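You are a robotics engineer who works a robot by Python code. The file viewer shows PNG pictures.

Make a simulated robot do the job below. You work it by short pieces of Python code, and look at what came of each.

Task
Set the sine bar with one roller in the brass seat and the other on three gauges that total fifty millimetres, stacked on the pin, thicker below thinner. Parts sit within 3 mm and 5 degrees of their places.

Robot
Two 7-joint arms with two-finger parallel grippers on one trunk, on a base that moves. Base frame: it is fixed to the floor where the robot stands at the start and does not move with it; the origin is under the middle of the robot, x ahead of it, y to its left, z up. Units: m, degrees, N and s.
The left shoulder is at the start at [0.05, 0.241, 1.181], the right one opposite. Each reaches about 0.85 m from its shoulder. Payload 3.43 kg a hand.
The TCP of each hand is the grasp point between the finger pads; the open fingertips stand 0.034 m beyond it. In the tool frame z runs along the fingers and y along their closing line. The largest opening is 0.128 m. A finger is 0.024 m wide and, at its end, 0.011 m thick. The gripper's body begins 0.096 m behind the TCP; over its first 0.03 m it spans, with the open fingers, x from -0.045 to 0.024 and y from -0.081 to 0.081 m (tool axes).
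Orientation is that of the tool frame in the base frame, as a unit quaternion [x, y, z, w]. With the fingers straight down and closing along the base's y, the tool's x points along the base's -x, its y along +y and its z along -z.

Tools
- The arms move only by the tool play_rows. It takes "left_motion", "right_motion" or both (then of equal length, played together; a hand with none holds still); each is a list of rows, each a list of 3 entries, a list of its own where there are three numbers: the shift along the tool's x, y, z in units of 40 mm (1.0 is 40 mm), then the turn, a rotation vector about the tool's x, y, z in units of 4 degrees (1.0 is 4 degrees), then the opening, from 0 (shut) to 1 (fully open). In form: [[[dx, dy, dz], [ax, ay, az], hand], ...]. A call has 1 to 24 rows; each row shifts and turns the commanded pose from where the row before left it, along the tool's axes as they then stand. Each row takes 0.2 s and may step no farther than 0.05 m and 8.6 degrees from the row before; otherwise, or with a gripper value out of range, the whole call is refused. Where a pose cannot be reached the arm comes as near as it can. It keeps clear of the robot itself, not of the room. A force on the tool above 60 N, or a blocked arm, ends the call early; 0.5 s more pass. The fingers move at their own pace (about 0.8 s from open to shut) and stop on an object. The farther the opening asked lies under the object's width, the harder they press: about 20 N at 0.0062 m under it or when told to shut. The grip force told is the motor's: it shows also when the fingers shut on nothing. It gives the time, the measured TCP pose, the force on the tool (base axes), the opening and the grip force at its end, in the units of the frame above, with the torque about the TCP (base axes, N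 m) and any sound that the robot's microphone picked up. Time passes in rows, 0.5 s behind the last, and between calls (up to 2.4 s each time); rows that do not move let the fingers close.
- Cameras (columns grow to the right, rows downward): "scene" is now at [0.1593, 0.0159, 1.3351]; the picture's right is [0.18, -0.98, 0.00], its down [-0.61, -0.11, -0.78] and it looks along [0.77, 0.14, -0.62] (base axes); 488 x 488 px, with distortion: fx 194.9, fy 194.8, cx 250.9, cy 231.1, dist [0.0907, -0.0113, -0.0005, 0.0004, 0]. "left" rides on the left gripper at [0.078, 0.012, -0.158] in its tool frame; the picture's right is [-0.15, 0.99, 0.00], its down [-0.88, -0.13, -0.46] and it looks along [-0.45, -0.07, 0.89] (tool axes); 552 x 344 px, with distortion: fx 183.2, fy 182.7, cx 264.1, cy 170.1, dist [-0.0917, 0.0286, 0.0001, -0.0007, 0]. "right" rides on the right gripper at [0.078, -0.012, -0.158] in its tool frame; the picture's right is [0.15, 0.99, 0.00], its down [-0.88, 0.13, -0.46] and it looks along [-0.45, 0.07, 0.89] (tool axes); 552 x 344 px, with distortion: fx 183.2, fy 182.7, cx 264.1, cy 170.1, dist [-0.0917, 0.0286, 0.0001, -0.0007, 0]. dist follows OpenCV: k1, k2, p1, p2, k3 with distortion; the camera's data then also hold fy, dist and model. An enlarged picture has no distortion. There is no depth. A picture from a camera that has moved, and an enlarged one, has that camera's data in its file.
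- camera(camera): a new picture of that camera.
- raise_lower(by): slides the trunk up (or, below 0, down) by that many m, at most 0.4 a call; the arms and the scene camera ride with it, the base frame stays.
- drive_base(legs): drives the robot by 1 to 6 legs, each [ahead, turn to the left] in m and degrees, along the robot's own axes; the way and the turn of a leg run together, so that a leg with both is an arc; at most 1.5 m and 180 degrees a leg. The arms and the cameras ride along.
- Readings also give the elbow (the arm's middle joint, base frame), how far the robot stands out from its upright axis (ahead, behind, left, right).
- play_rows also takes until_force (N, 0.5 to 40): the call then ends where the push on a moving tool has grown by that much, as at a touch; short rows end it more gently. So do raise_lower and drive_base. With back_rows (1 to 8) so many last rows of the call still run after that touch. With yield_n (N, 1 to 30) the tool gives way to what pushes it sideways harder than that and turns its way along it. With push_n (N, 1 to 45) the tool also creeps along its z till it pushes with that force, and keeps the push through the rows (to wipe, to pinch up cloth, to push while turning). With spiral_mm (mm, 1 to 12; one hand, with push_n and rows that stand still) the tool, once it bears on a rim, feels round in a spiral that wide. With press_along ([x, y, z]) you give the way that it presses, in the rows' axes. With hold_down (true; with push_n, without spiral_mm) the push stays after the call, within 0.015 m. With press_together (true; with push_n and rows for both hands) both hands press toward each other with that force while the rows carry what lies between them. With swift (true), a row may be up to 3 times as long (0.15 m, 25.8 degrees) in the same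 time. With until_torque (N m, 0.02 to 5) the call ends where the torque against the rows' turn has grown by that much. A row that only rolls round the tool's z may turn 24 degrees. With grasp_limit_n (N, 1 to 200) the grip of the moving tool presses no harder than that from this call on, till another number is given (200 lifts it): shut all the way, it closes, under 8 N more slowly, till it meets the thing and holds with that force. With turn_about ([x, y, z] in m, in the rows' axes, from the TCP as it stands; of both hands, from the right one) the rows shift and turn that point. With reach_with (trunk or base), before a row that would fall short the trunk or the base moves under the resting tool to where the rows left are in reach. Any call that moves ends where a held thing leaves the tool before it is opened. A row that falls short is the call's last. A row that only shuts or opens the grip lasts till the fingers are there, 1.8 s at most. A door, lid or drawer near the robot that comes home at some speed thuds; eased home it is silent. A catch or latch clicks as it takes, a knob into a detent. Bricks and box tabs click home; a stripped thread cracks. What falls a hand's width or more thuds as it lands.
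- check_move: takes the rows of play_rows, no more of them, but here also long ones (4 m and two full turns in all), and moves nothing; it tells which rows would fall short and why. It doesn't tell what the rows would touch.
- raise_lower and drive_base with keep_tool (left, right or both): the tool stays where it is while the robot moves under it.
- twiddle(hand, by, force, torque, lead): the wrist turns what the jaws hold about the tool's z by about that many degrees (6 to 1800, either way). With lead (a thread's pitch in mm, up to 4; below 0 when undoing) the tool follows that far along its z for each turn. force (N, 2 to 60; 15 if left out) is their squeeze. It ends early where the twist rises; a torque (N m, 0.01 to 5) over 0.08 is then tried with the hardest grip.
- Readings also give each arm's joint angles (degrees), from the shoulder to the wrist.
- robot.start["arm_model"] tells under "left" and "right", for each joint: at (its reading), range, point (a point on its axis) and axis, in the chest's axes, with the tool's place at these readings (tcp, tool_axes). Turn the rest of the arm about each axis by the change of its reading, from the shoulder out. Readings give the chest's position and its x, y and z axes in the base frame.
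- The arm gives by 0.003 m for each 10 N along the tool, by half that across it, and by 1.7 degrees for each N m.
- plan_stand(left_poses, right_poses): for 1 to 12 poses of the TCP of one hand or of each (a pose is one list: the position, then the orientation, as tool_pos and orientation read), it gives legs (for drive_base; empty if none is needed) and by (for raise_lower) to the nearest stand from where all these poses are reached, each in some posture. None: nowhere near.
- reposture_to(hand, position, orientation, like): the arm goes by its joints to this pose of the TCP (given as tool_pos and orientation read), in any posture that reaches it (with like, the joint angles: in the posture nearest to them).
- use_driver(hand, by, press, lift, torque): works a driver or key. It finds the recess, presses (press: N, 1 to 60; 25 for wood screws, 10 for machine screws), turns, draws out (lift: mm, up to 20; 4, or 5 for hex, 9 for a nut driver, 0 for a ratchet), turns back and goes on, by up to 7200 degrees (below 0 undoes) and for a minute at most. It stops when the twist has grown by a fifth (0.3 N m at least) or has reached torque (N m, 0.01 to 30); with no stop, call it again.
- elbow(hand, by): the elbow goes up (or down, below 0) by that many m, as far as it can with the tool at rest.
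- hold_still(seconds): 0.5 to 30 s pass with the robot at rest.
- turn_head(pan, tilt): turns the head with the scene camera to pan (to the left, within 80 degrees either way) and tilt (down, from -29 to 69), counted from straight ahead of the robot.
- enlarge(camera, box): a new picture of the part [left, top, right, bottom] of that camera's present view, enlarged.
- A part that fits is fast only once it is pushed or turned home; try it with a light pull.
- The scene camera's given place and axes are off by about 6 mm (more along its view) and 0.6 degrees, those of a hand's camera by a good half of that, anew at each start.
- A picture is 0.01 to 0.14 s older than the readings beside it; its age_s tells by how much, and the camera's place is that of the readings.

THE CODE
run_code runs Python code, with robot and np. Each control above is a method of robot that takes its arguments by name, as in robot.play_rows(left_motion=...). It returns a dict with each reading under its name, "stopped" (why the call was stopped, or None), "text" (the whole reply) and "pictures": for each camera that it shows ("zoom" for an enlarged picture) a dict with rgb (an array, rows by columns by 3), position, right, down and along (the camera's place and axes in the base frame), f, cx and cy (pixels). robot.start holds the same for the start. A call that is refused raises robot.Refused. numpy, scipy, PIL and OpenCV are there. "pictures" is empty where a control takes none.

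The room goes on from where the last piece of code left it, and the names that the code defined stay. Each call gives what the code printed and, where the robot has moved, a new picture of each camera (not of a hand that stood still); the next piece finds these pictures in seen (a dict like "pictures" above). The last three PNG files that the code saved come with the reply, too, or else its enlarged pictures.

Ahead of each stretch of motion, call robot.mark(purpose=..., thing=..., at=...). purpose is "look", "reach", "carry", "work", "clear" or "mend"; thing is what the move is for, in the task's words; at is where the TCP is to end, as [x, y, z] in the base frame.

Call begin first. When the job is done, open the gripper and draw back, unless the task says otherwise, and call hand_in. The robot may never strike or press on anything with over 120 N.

Request:
begin()

```text
The code runs in /workdir/runs/start0.
time: 0.0
left_tool_pos: [0.2919, 0.2312, 1.2325]
left_orientation: [0.0, 1.0, 0.0, 0.0]
left_wrist_force: [-0.3, 0.0, 0.0]
left_wrist_torque: [0.0, 0.04, 0.03]
left_grip_width: 0.128
left_grasp_force: 0.1
left_joint angles: [-12.6, 132.4, 55.6, 111.6, -36.8, 101.3, -126.4]
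left_elbow: [0.1113, 0.4568, 1.3952]
right_tool_pos: [0.2948, -0.0767, 1.2362]
right_orientation: [0.0, 1.0, 0.002, 0.001]
right_wrist_force: [0.6, -0.8, -0.2]
right_wrist_torque: [-0.02, -0.02, -0.02]
right_grip_width: 0.1281
right_grasp_force: 0.0
right_joint angles: [123.8, 24.3, -70.6, 102.4, -49.8, 111.7, -88.3]
right_elbow: [0.2886, -0.3513, 1.3468]
trunk travel left (down, up): [-0.353, 0.048]
robot x, y, heading: [-0.0015, 0.0003, 0.1]
stands out: [0.356, 0.28, 0.531, 0.415]
chest position: [-0.0004, -0.0004, 1.1813]
chest axes: [[1.0, 0.0, 0.0], [0.0, 1.0, 0.0], [0.0, 0.0, 1.0]]
head pan, tilt: [10.2, 38.4]
at 0 s; pictures: scene, right, left
```

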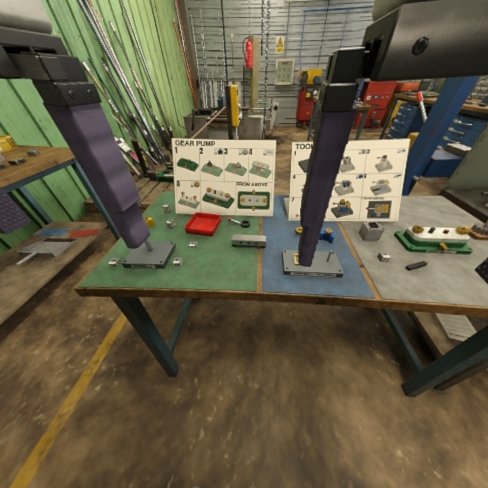

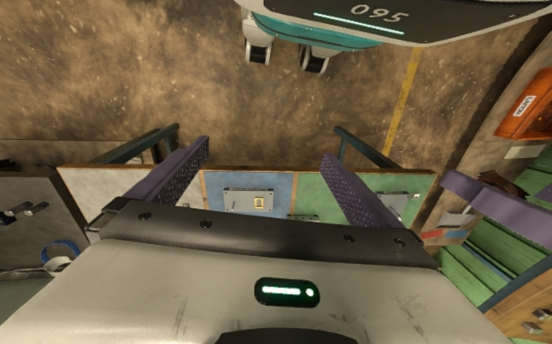

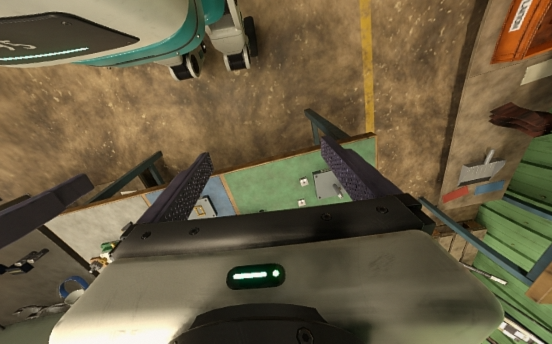

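```python
from PIL import Image
print(robot.start.keys())
print(robot.start['arm_model'])
for k,p in robot.start['pictures'].items():
    print(k,{a:b for a,b in p.items() if a!='rgb'})
r=robot.enlarge(camera='scene',box=[90,180,210,300])
z1=r['pictures']['zoom']; print({a:b for a,b in z1.items() if a!='rgb'}, z1['rgb'].shape)
r=robot.enlarge(camera='scene',box=[170,180,290,300]); z2=r['pictures']['zoom']
r=robot.enlarge(camera='scene',box=[260,190,380,310]); z3=r['pictures']['zoom']
```

```text
dict_keys(['stopped', 'text', 'time', 'left_tool_pos', 'left_orientation', 'left_wrist_force', 'left_wrist_torque', 'left_grip_width', 'left_grasp_force', 'left_joint angles', 'left_elbow', 'right_tool_pos', 'right_orientation', 'right_wrist_force', 'right_wrist_torque', 'right_grip_width', 'right_grasp_force', 'right_joint angles', 'right_elbow', 'trunk travel left (down, up)', 'robot x, y, heading', 'stands out', 'chest position', 'chest axes', 'head pan, tilt', 'pictures', 'arm_model'])
{'left': {'at': [-12.65, 132.41, 55.62, 111.55, -36.82, 101.28, -126.39], 'range': [[-66.0, 170.0], [-23.0, 147.0], [-147.0, 147.0], [2.0, 144.0], [-164.0, 164.0], [-115.0, 115.0], [-172.0, 172.0]], 'point': [[0.05, 0.1768, 0.0], [0.05, 0.2412, 0.0], [0.0637, 0.3098, 0.0612], [0.1095, 0.4589, 0.2134], [0.1731, 0.3928, 0.248], [0.2919, 0.2318, 0.288], [0.292, 0.2318, 0.233]], 'axis': [[0.0, -1.0, 0.0], [0.9757, 0.0, -0.2189], [-0.1477, -0.7383, -0.6581], [0.714, 0.3809, -0.5875], [-0.5823, 0.7889, -0.1962], [0.8046, 0.5939, 0.0001], [-0.0005, 0.0005, 1.0]], 'slides': [False, False, False, False, False, False, False], 'tcp': [0.2921, 0.2317, 0.052], 'tool_axes': [[-1.0, -0.0007, -0.0005], [-0.0007, 1.0, -0.0005], [0.0005, -0.0005, -1.0]]}, 'right': {'at': [123.8, 24.34, -70.6, 102.44, -49.77, 111.67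, -88.32], 'range': [[-66.0, 170.0], [-23.0, 147.0], [-147.0, 147.0], [2.0, 144.0], [-164.0, 164.0], [-115.0, 115.0], [-172.0, 172.0]], 'point': [[0.05, -0.1767, 0.0], [0.05, -0.2411, 0.0], [0.1204, -0.2795, 0.0471], [0.2875, -0.3517, 0.167], [0.3002, -0.267, 0.2146], [0.2944, -0.0776, 0.2904], [0.2945, -0.0775, 0.2354]], 'axis': [[0.0, -1.0, 0.0], [0.5562, 0.0, -0.831], [0.7572, -0.4121, 0.5068], [-0.6384, -0.3026, 0.7077], [-0.0281, 0.928, 0.3715], [-0.9996, -0.0296, -0.0017], [0.0016, 0.0024, -1.0]], 'slides': [False, False, False, False, False, False, False], 'tcp': [0.2948, -0.0771, 0.0544], 'tool_axes': [[-1.0, -0.0004, -0.0016], [-0.0004, 1.0, 0.0024], [0.0016, 0.0024, -1.0]]}}
scene {'position': array([0.1593, 0.0159, 1.3351]), 'right': array([ 0.1762, -0.9843,  0.    ]), 'down': array([-0.6117, -0.1095, -0.7835]), 'along': array([ 0.7712,  0.1381, -0.6214]), 'f': 194.9, 'cx': 250.9, 'cy': 231.1, 'fy': 194.8, 'dist': array([ 0.0907, -0.0113, -0.0005,  0.0004,  0.    ]), 'model': 'radial', 'age_s': 0.135}
right {'position': array([ 0.2167, -0.0881,  1.3939]), 'right': array([-0.148,  0.989,  0.   ]), 'down': array([0.8796, 0.1315, 0.4573]), 'along': array([ 0.4523,  0.0677, -0.8893]), 'f': 183.2, 'cx': 264.1, 'cy': 170.1, 'fy': 182.7, 'dist': array([-0.0917,  0.0286,  0.0001, -0.0007,  0.    ]), 'model': 'radial', 'age_s': 0.137}
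left {'position': array([0.214 , 0.2438, 1.3912]), 'right': array([1.462e-01, 9.892e-01, 1.000e-04]), 'down': array([ 0.8804, -0.1302,  0.4561]), 'along': array([ 0.4512, -0.0665, -0.89  ]), 'f': 183.2, 'cx': 264.1, 'cy': 170.1, 'fy': 182.7, 'dist': array([-0.0917,  0.0286,  0.0001, -0.0007,  0.    ]), 'model': 'radial', 'age_s': 0.126}
{'position': array([0.1593, 0.0159, 1.3351]), 'right': array([ 0.1762, -0.9843,  0.    ]), 'down': array([-0.6117, -0.1095, -0.7835]), 'along': array([ 0.7712,  0.1381, -0.6214]), 'f': 802.2, 'cx': 641.9, 'cy': 208.1, 'age_s': 0.135} (488, 488, 3)
at 0 s; pictures: 002_zoom.png, 003_zoom.png, 004_zoom.png
```

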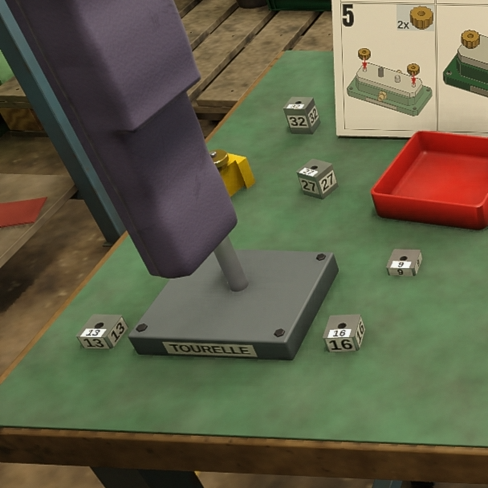

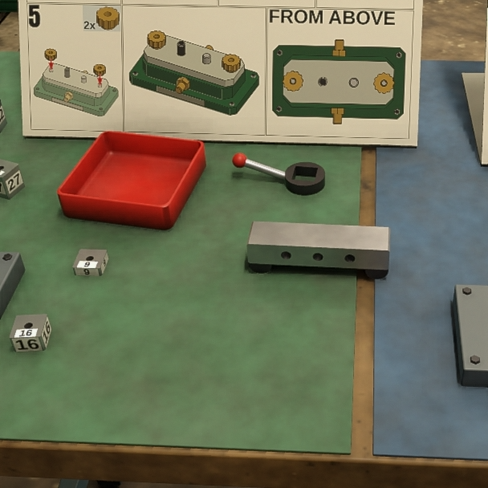

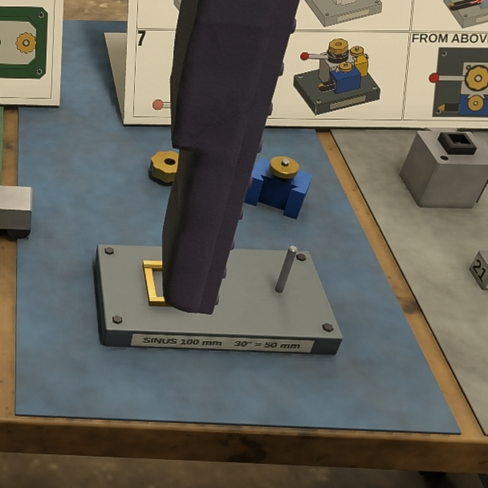

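```python
r=robot.enlarge(camera='scene',box=[350,195,470,315]); z4=r['pictures']['zoom']
r=robot.enlarge(camera='right',box=[200,160,330,240]); z5=r['pictures']['zoom']
r=robot.enlarge(camera='left',box=[250,130,390,220]); z6=r['pictures']['zoom']
```

```text
at 0 s; pictures: 005_zoom.png, 006_zoom.png, 007_zoom.png
```

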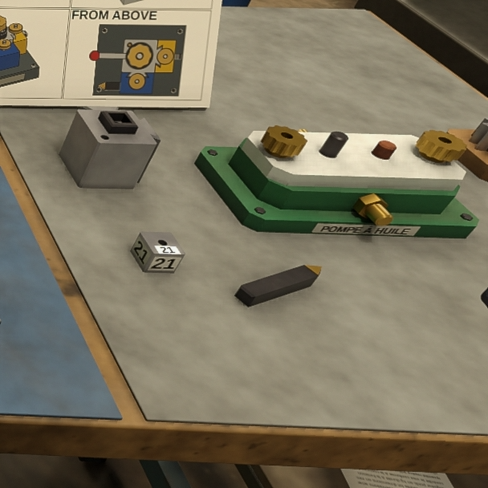

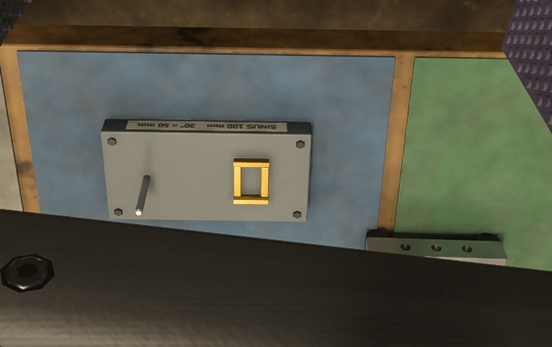

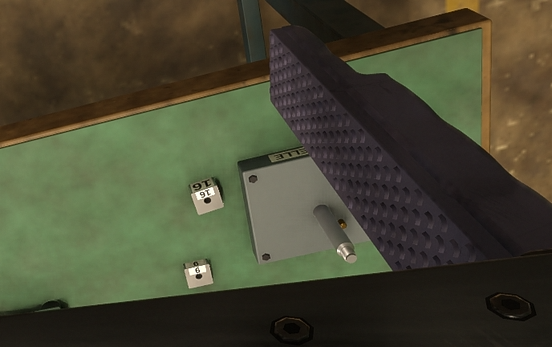

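```python
def Z(cam,box):
    return robot.enlarge(camera=cam,box=box)['pictures']['zoom']
def ray(p,u,v):
    x=(u-p['cx'])/p['f']; y=(v-p['cy'])/p.get('fy',p['f'])
    if 'dist' in p and p['dist'] is not None:
        import cv2
        K=np.array([[p['f'],0,p['cx']],[0,p['fy'],p['cy']],[0,0,1]])
        x,y=cv2.undistortPoints(np.array([[[u,v]]],float),K,np.array(p['dist']))[0,0]
    d=x*np.array(p['right'])+y*np.array(p['down'])+np.array(p['along'])
    return np.array(p['position']),d/np.linalg.norm(d)
def onz(p,u,v,z):
    o,d=ray(p,u,v); return o+d*(z-o[2])/d[2]
def tri(*obs):
    A=np.zeros((3,3));b=np.zeros(3)
    R=[ray(*o) for o in obs]
    for o,d in R:
        M=np.eye(3)-np.outer(d,d);A+=M;b+=M@o
    X=np.linalg.solve(A,b)
    return X,[np.linalg.norm(np.cross(X-o,d)) for o,d in R]
def proj(p,X):
    d=np.array(X)-p['position']; z=d@p['along']; x=d@p['right']/z; y=d@p['down']/z
    if 'dist' in p:
        k1,k2,p1,p2,k3=p['dist']; r2=x*x+y*y; s=1+k1*r2+k2*r2*r2
        x,y=x*s+2*p1*x*y+p2*(r2+2*x*x), y*s+p1*(r2+2*y*y)+2*p2*x*y
    return np.array([p['cx']+p['f']*x,p['cy']+p.get('fy',p['f'])*y])
def save(p,name,s=2):
    im=Image.fromarray(p['rgb']); im.resize((im.width*s,im.height*s),Image.LANCZOS).save(name)
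np.set_printoptions(precision=4,suppress=True)
a1=Z('scene',[105,225,185,305]); a2=Z('scene',[275,225,355,305]); a3=Z('right',[218,178,283,218])
save(a1,'a1.png');save(a2,'a2.png');save(a3,'a3.png')
```

```text
at 0 s; pictures: a1.png, a2.png, a3.png
```

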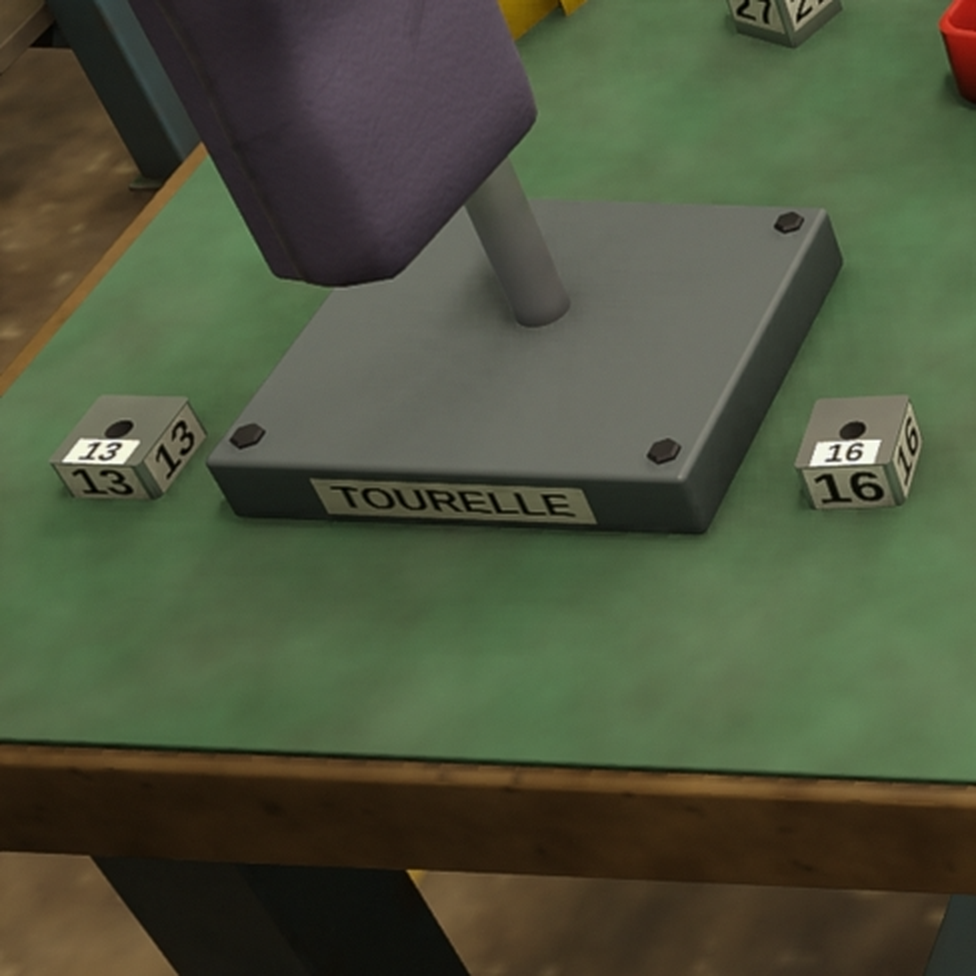

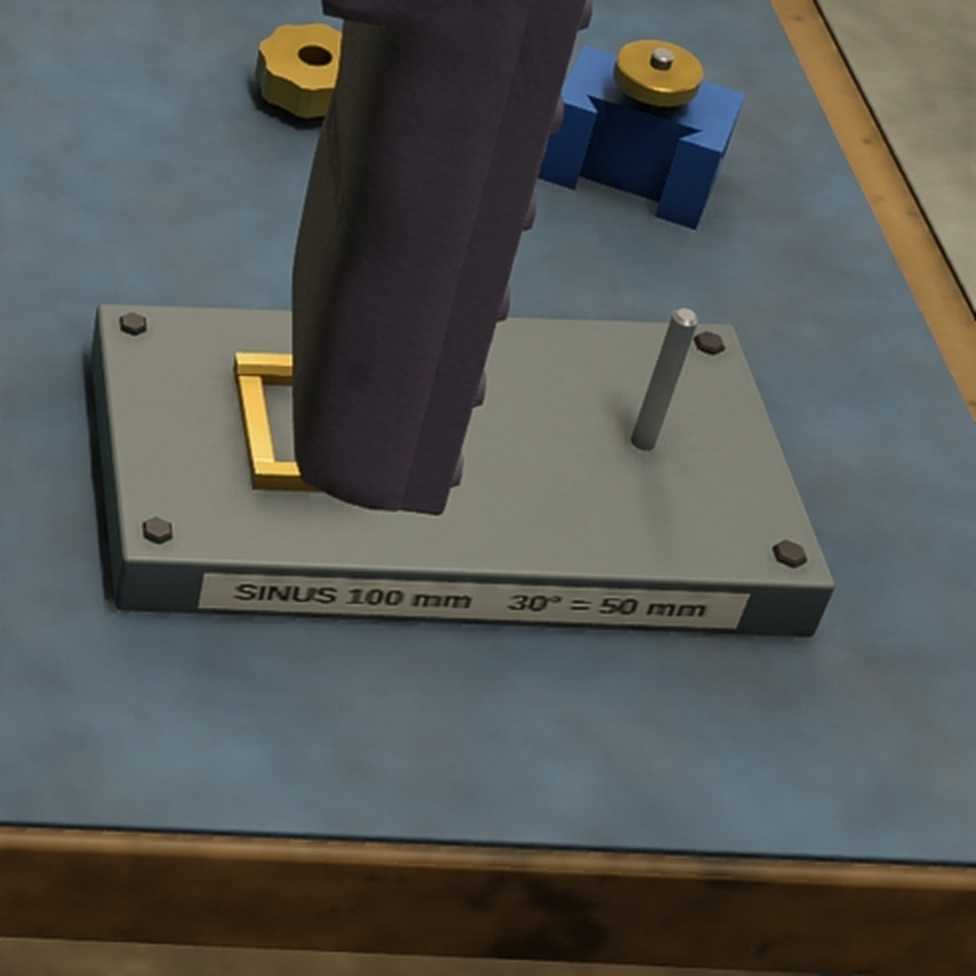

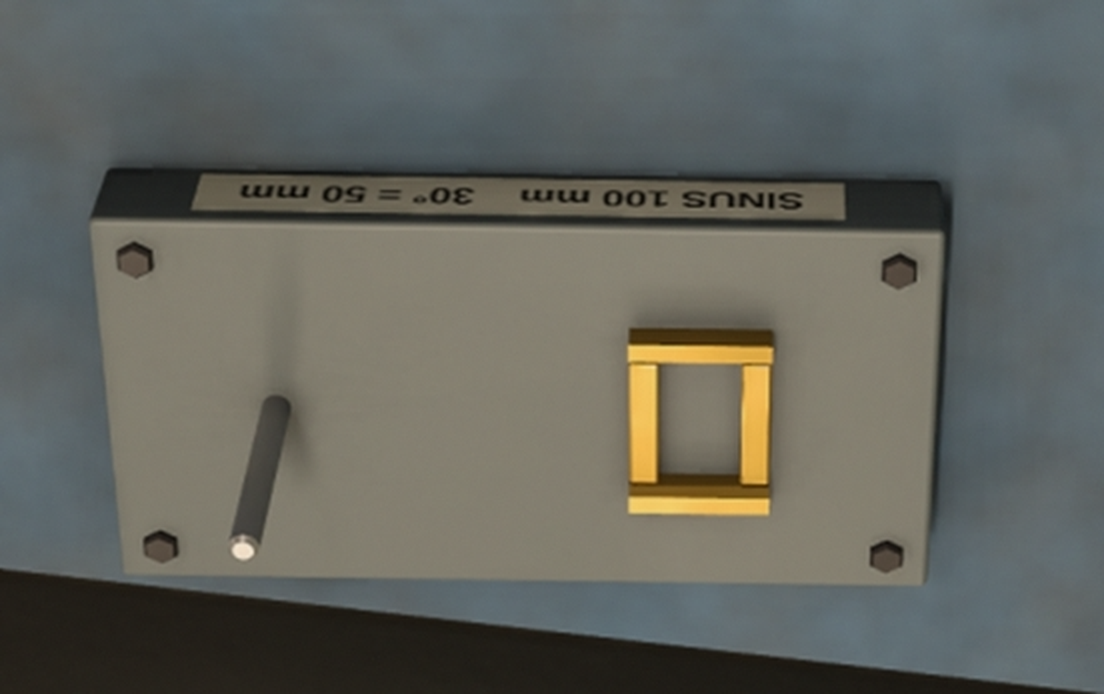

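```python
def h(u,v,s=2): return ((u+.5)/s-.5,(v+.5)/s-.5)
for n,(A,B) in dict(b1=((133,322),(886,557)),b2=((157,528),(899,272)),b3=((790,552),(134,261)),b4=((710,341),(160,547)),pintop=((684,317),(243,549))).items():
    print(n,tri((a2,*h(*A)),(a3,*h(*B))))
print('16',tri((a1,*h(852,430)),(z6,207.5,200.5)))
print('t',tri((a1,*h(663,450)),(z6,253,179)),tri((a1,*h(789,221)),(z6,266,257)))
for z in [0.78,0.8,0.82,0.84,0.86,0.88,0.9]:
    s=onz(a3,*h(700,422),z+.004); p=onz(a3,*h(277,407),z)
    print(z,s,p,np.linalg.norm((s-p)[:2]))
```

```text
b1 (array([ 0.6098, -0.0097,  0.9098]), [np.float64(0.0021216751759281817), np.float64(0.002121675175928124)])
b2 (array([ 0.5424, -0.0182,  0.9095]), [np.float64(0.0018365872176748907), np.float64(0.0018365872176747983)])
b3 (array([ 0.5633, -0.1618,  0.9067]), [np.float64(0.0018433227729192571), np.float64(0.001843322772919464)])
b4 (array([ 0.6303, -0.153 ,  0.9079]), [np.float64(0.0020371204704151408), np.float64(0.0020371204704150423)])
pintop (array([ 0.5956, -0.1329,  0.9462]), [np.float64(0.002184264987925234), np.float64(0.002184264987925155)])
16 (array([0.5511, 0.3305, 0.8633]), [np.float64(0.0024042903488191666), np.float64(0.002404290348819103)])
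t (array([0.53  , 0.3703, 0.8705]), [np.float64(0.002353948525412385), np.float64(0.0023539485254126797)]) (array([0.6174, 0.3811, 0.8704]), [np.float64(0.002576462610466069), np.float64(0.002576462610466042)])
0.78 [ 0.68   -0.0395  0.784 ] [ 0.6939 -0.1427  0.78  ] 0.10417853618471892
0.8 [ 0.6648 -0.0411  0.804 ] [ 0.6783 -0.1409  0.8   ] 0.10078751988901531
0.82 [ 0.6496 -0.0427  0.824 ] [ 0.6628 -0.1392  0.82  ] 0.0973966086279653
0.84 [ 0.6344 -0.0443  0.844 ] [ 0.6472 -0.1374  0.84  ] 0.09400581376777684
0.86 [ 0.6192 -0.0459  0.864 ] [ 0.6317 -0.1356  0.86  ] 0.09061514837551912
0.88 [ 0.604  -0.0475  0.884 ] [ 0.6161 -0.1338  0.88  ] 0.08722462754953594
0.9 [ 0.5888 -0.049   0.904 ] [ 0.6006 -0.132   0.9   ] 0.08383426882997012
at 0 s; pictures: none, as the robot has not moved
```

```python
from scipy.spatial.transform import Rotation as Rot
a4=Z('scene',[364,238,404,278]); a5=Z('scene',[222,215,276,269])
save(a4,'a4.png');save(a5,'a5.png')
S0=robot.start['pictures']
zt=0.865
print('21',onz(z4,163,242,zt+.021),'16',onz(a1,*h(852,430),zt+.016),'13',onz(a1,*h(119,429),zt+.013))
print('bar',[onz(z2,*q,zt+.035) for q in [(252,222),(389,227),(389,250),(247,244)]])
print('edge',[onz(S0['scene'],*q,zt) for q in [(77,289),(260,294),(380,301),(486,308)]])
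print('legs',[onz(S0['scene'],*q,0) for q in [(172,376),(408,395)]])
print('base',[onz(S0['right'],*q) for q in [(257,64,.05),(313,72,.05),(350,55,.3),(400,45,.9)]])
def Rdown(yaw): return Rot.from_euler('z',yaw,degrees=True)*Rot.from_quat([0,1,0,0])
def P(p,R): return list(map(float,p))+list(map(float,R.as_quat()))
L=[P([.54,.325,.9],Rdown(8)),P([.51,.5,.9],Rdown(8)),P([.615,-.134,1.0],Rdown(8)),P([.615,-.134,.93],Rdown(8))]
Rr=[P([.67,-.34,.9],Rdown(8)),P([.615,-.134,1.0],Rdown(8)),P([.67,.1,.9],Rdown(98))]
print(robot.plan_stand(left_poses=L,right_poses=Rr))
```

```text
21 [ 0.6752 -0.3172  0.886 ] 16 [0.5392 0.3186 0.881 ] 13 [0.5089 0.5057 0.878 ]
bar [array([0.6693, 0.173 , 0.9   ]), array([0.6833, 0.0567, 0.9   ]), array([0.6539, 0.0533, 0.9   ]), array([0.6407, 0.1699, 0.9   ])]
edge [array([0.4121, 0.538 , 0.865 ]), array([0.4739, 0.0469, 0.865 ]), array([ 0.5142, -0.2605,  0.865 ]), array([ 0.547 , -0.4939,  0.865 ])]
legs [array([0.4673, 0.5151, 0.    ]), array([ 0.6256, -0.7182,  0.    ])]
base [array([ 0.138 , -0.1461,  0.05  ]), array([0.1271, 0.2266, 0.05  ]), array([0.0293, 0.3422, 0.3   ]), array([0.0905, 0.2182, 0.9   ])]
{'stopped': None, 'text': 'legs: [[0.225, 0.0]]\nby: 0.0', 'legs': [[0.225, 0.0]], 'by': 0.0, 'pictures': {}}
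at 0 s; pictures: scene, a4.png, a5.png
```

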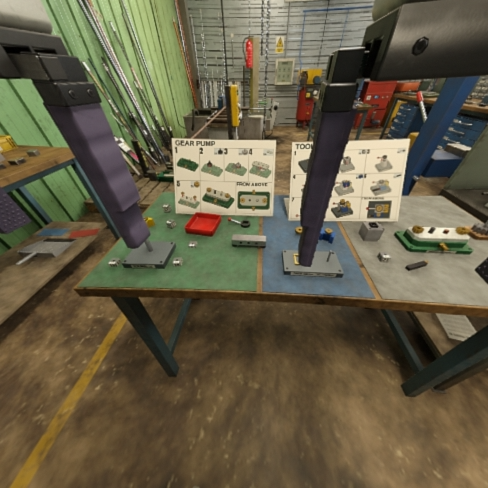

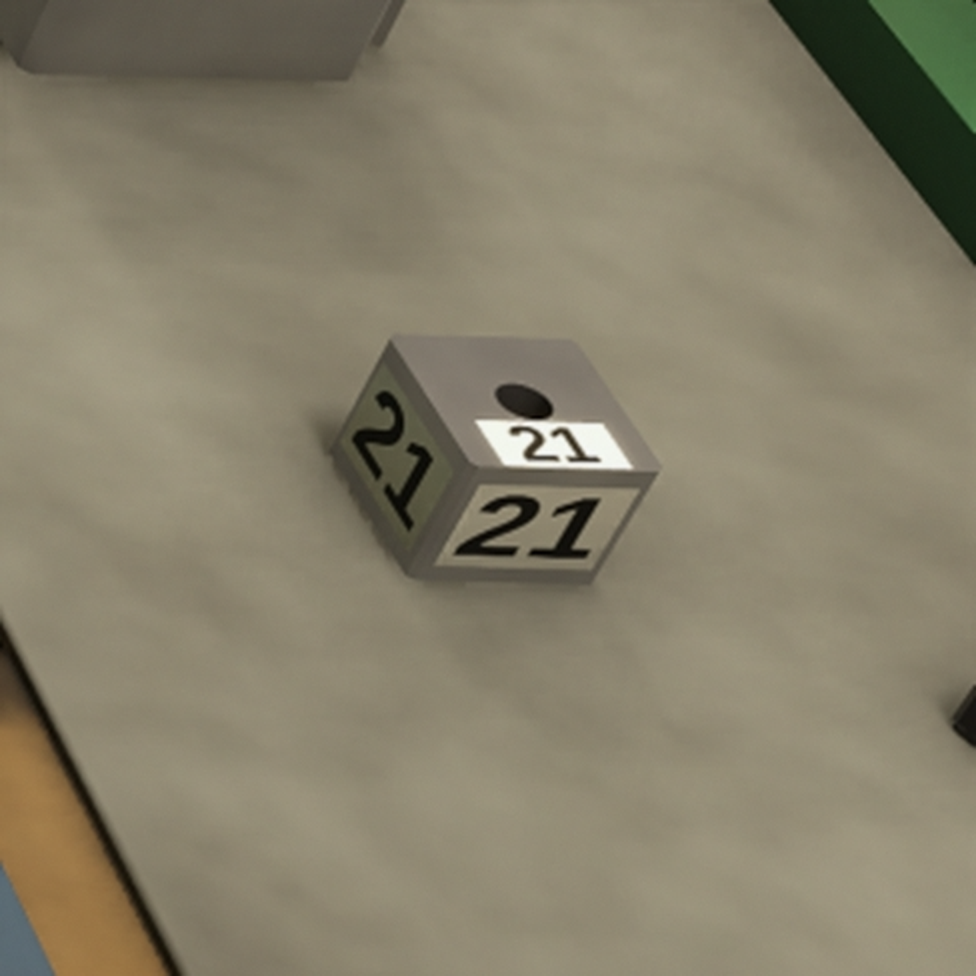

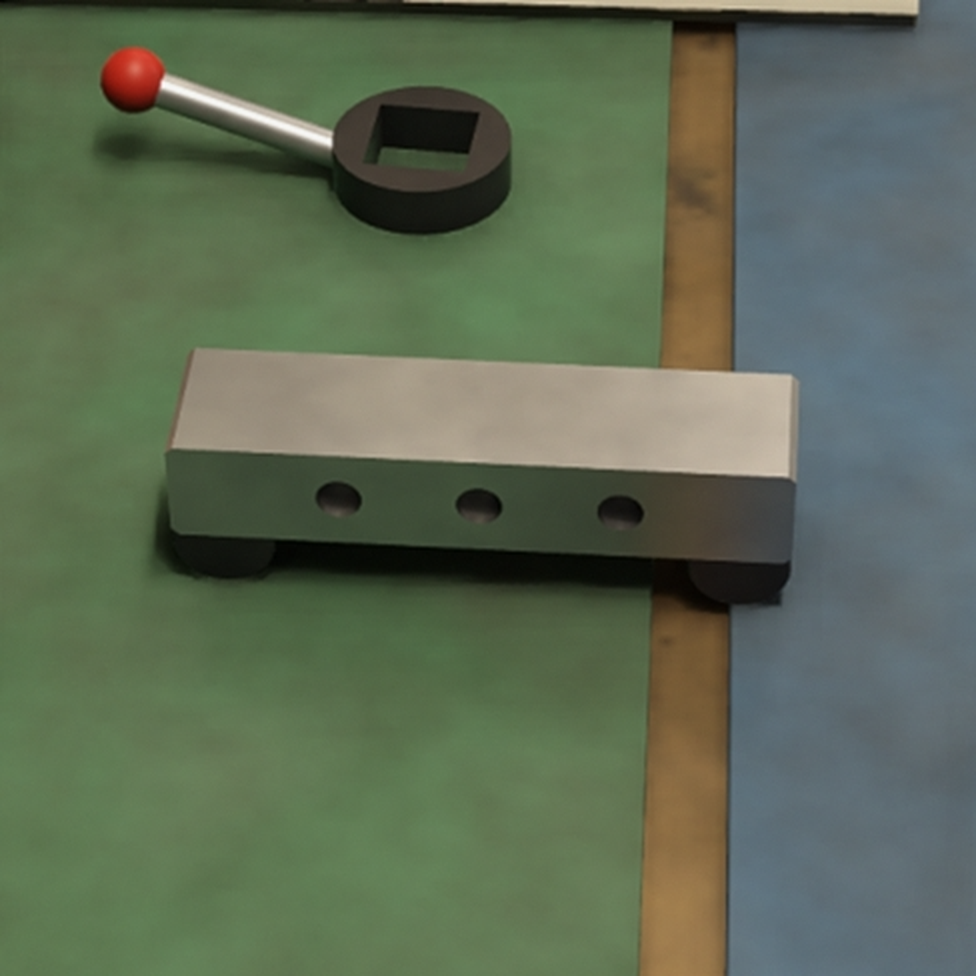

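```python
robot.mark(purpose='reach',thing='21 mm gauge',at=[0.52,-0.077,1.236])
r=robot.drive_base(legs=[[0.225,0]])
print(r['text']); last=r
```

```text
time: 2.1
left_tool_pos: [0.5161, 0.2309, 1.2341]
left_orientation: [0.0, 1.0, 0.0, 0.0]
left_wrist_force: [0.8, -0.1, -1.0]
left_wrist_torque: [0.0, -0.01, 0.04]
left_grip_width: 0.128
left_grasp_force: 0.1
left_joint angles: [-12.6, 132.4, 55.6, 111.6, -36.8, 101.3, -126.4]
left_elbow: [0.3338, 0.4587, 1.3962]
right_tool_pos: [0.5204, -0.0771, 1.2352]
right_orientation: [0.0, 1.0, 0.002, 0.001]
right_wrist_force: [0.3, 0.3, -0.6]
right_wrist_torque: [0.03, 0.01, 0.02]
right_grip_width: 0.1281
right_grasp_force: 0.0
right_joint angles: [123.8, 24.3, -70.6, 102.4, -49.8, 111.7, -88.3]
right_elbow: [0.5085, -0.3522, 1.3469]
trunk travel left (down, up): [-0.353, 0.048]
robot x, y, heading: [0.2263, -0.0013, 0.0]
stands out: [0.357, 0.28, 0.531, 0.415]
chest position: [0.2242, 0.0007, 1.1808]
chest axes: [[1.0, 0.0, -0.0003], [0.0, 1.0, 0.0], [0.0003, 0.0, 1.0]]
head pan, tilt: [10.2, 38.4]
at 2 s; pictures: scene, right, left
```

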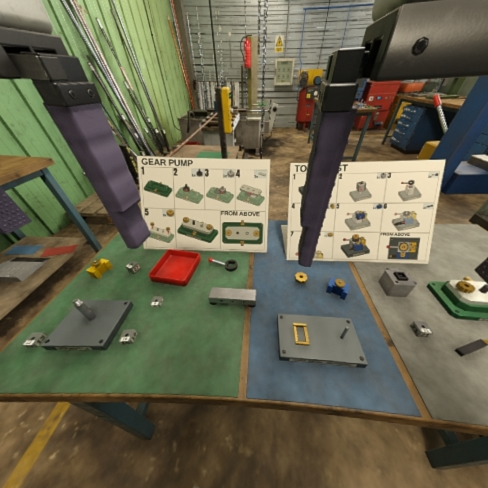

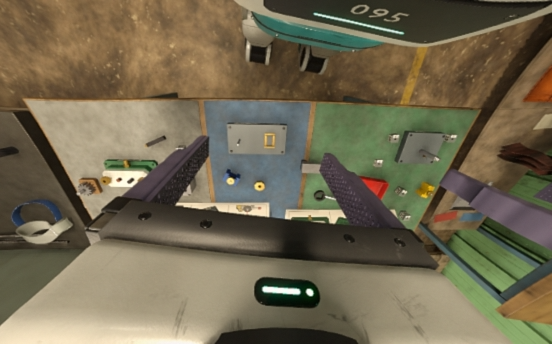

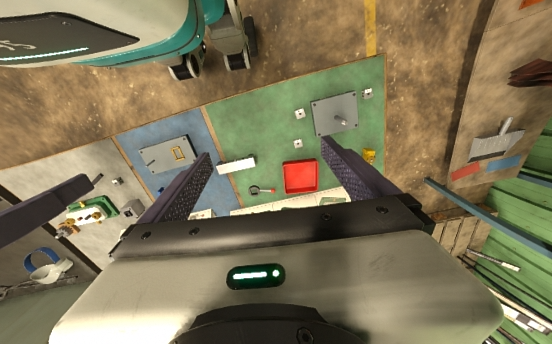

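```python
S1=dict(seen)
b1=Z('scene',[272,292,372,392]); b2=Z('right',[220,116,294,162]); b3=Z('left',[130,131,204,177])
save(b1,'b1.png');save(b2,'b2.png');save(b3,'b3.png')
```

```text
at 2 s; pictures: b1.png, b2.png, b3.png
```

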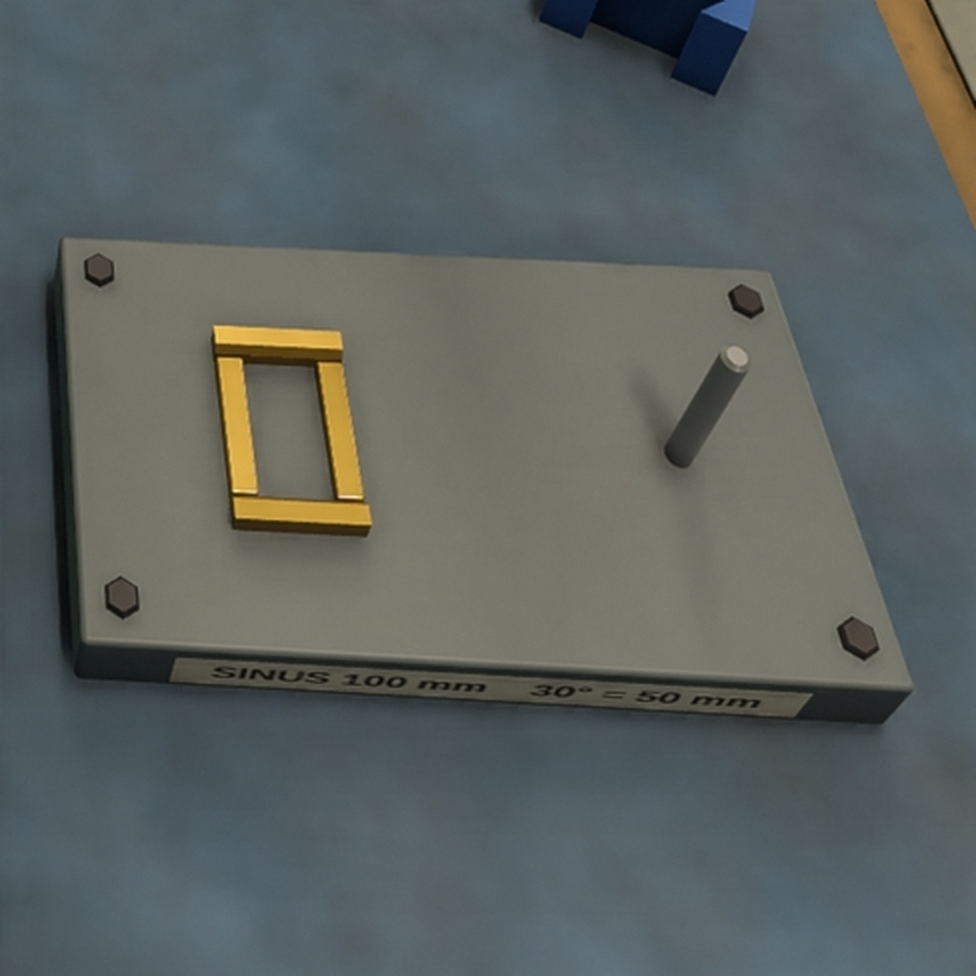

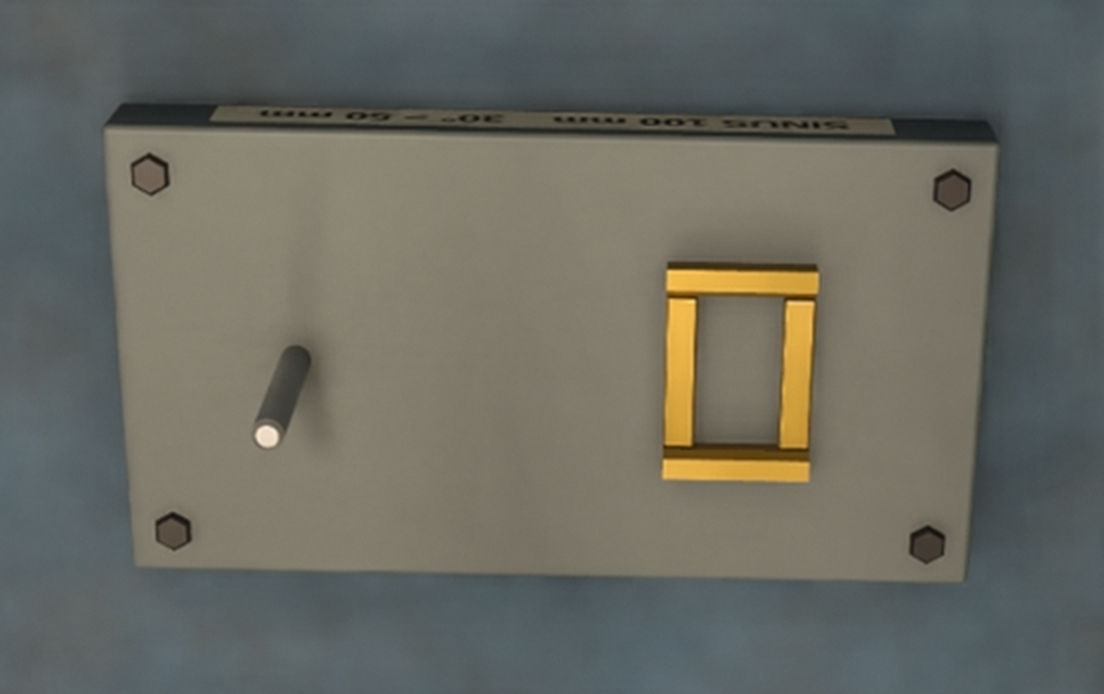

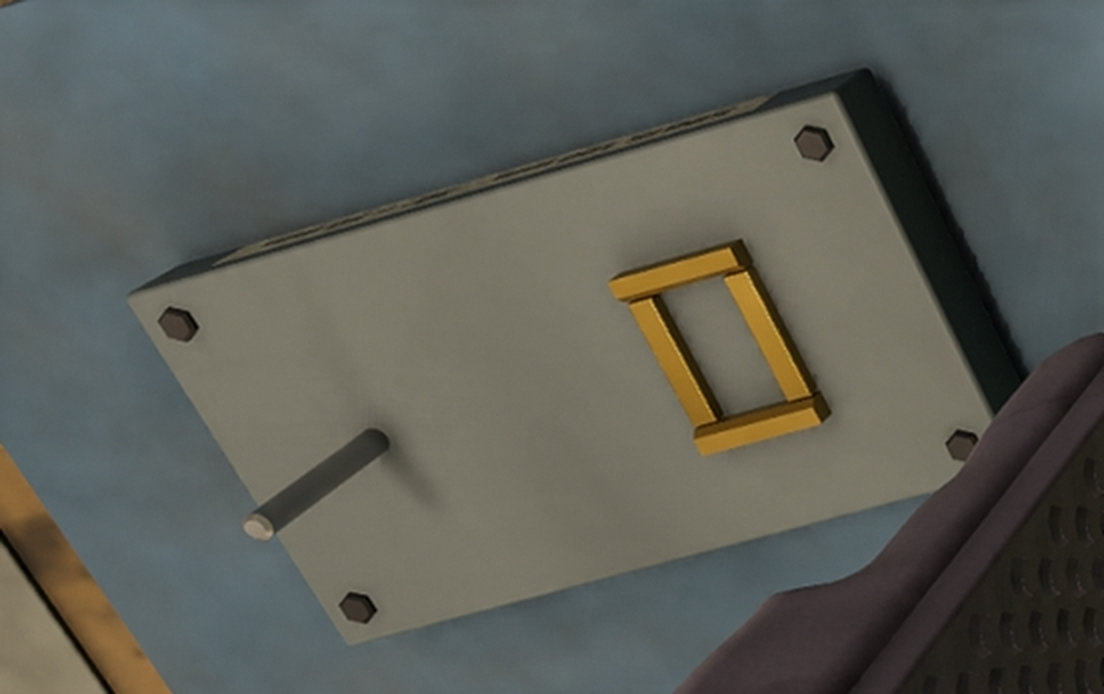

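```python
c1=Z('scene',[18,250,168,400]); c2=Z('right',[366,118,462,178]); c3=Z('left',[280,82,384,150])
save(c1,'c1.png');save(c2,'c2.png');save(c3,'c3.png')
```

```text
at 2 s; pictures: c1.png, c2.png, c3.png
```

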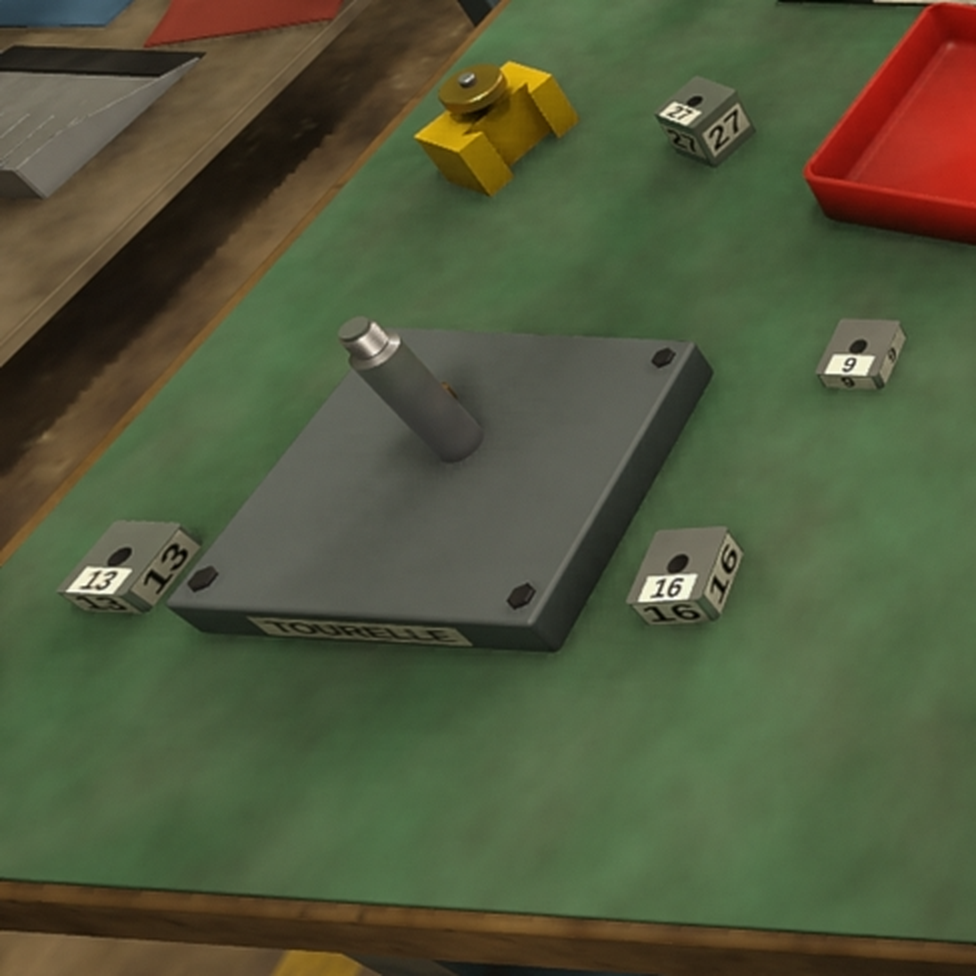

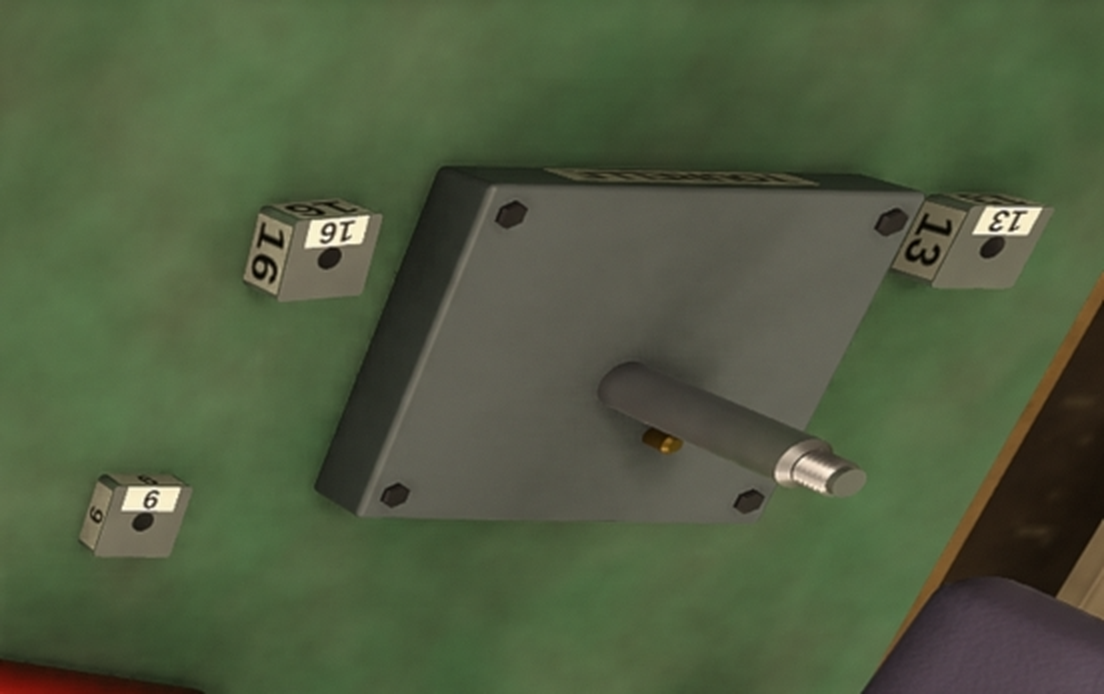

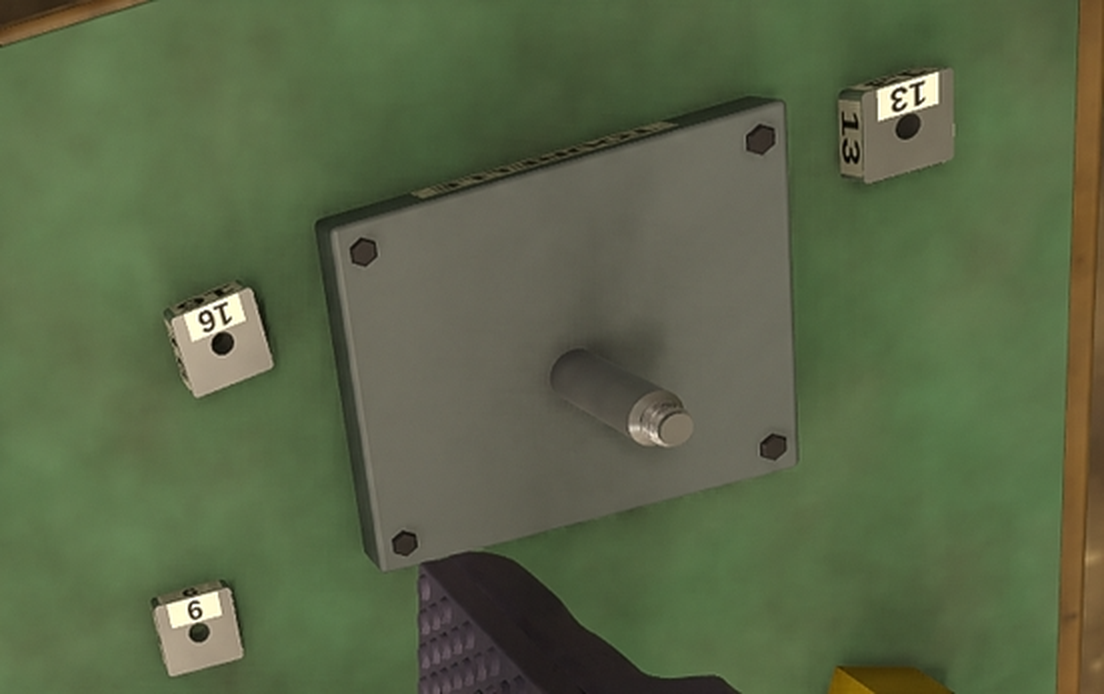

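```python
d1=Z('scene',[396,304,446,354]); d2=Z('left',[97,169,137,194]); d3=Z('scene',[200,266,264,330])
save(d1,'d1.png');save(d2,'d2.png');save(d3,'d3.png')
d4=Z('left',[207,147,267,184])
```

```text
at 2 s; pictures: d1.png, d2.png, d3.png
```

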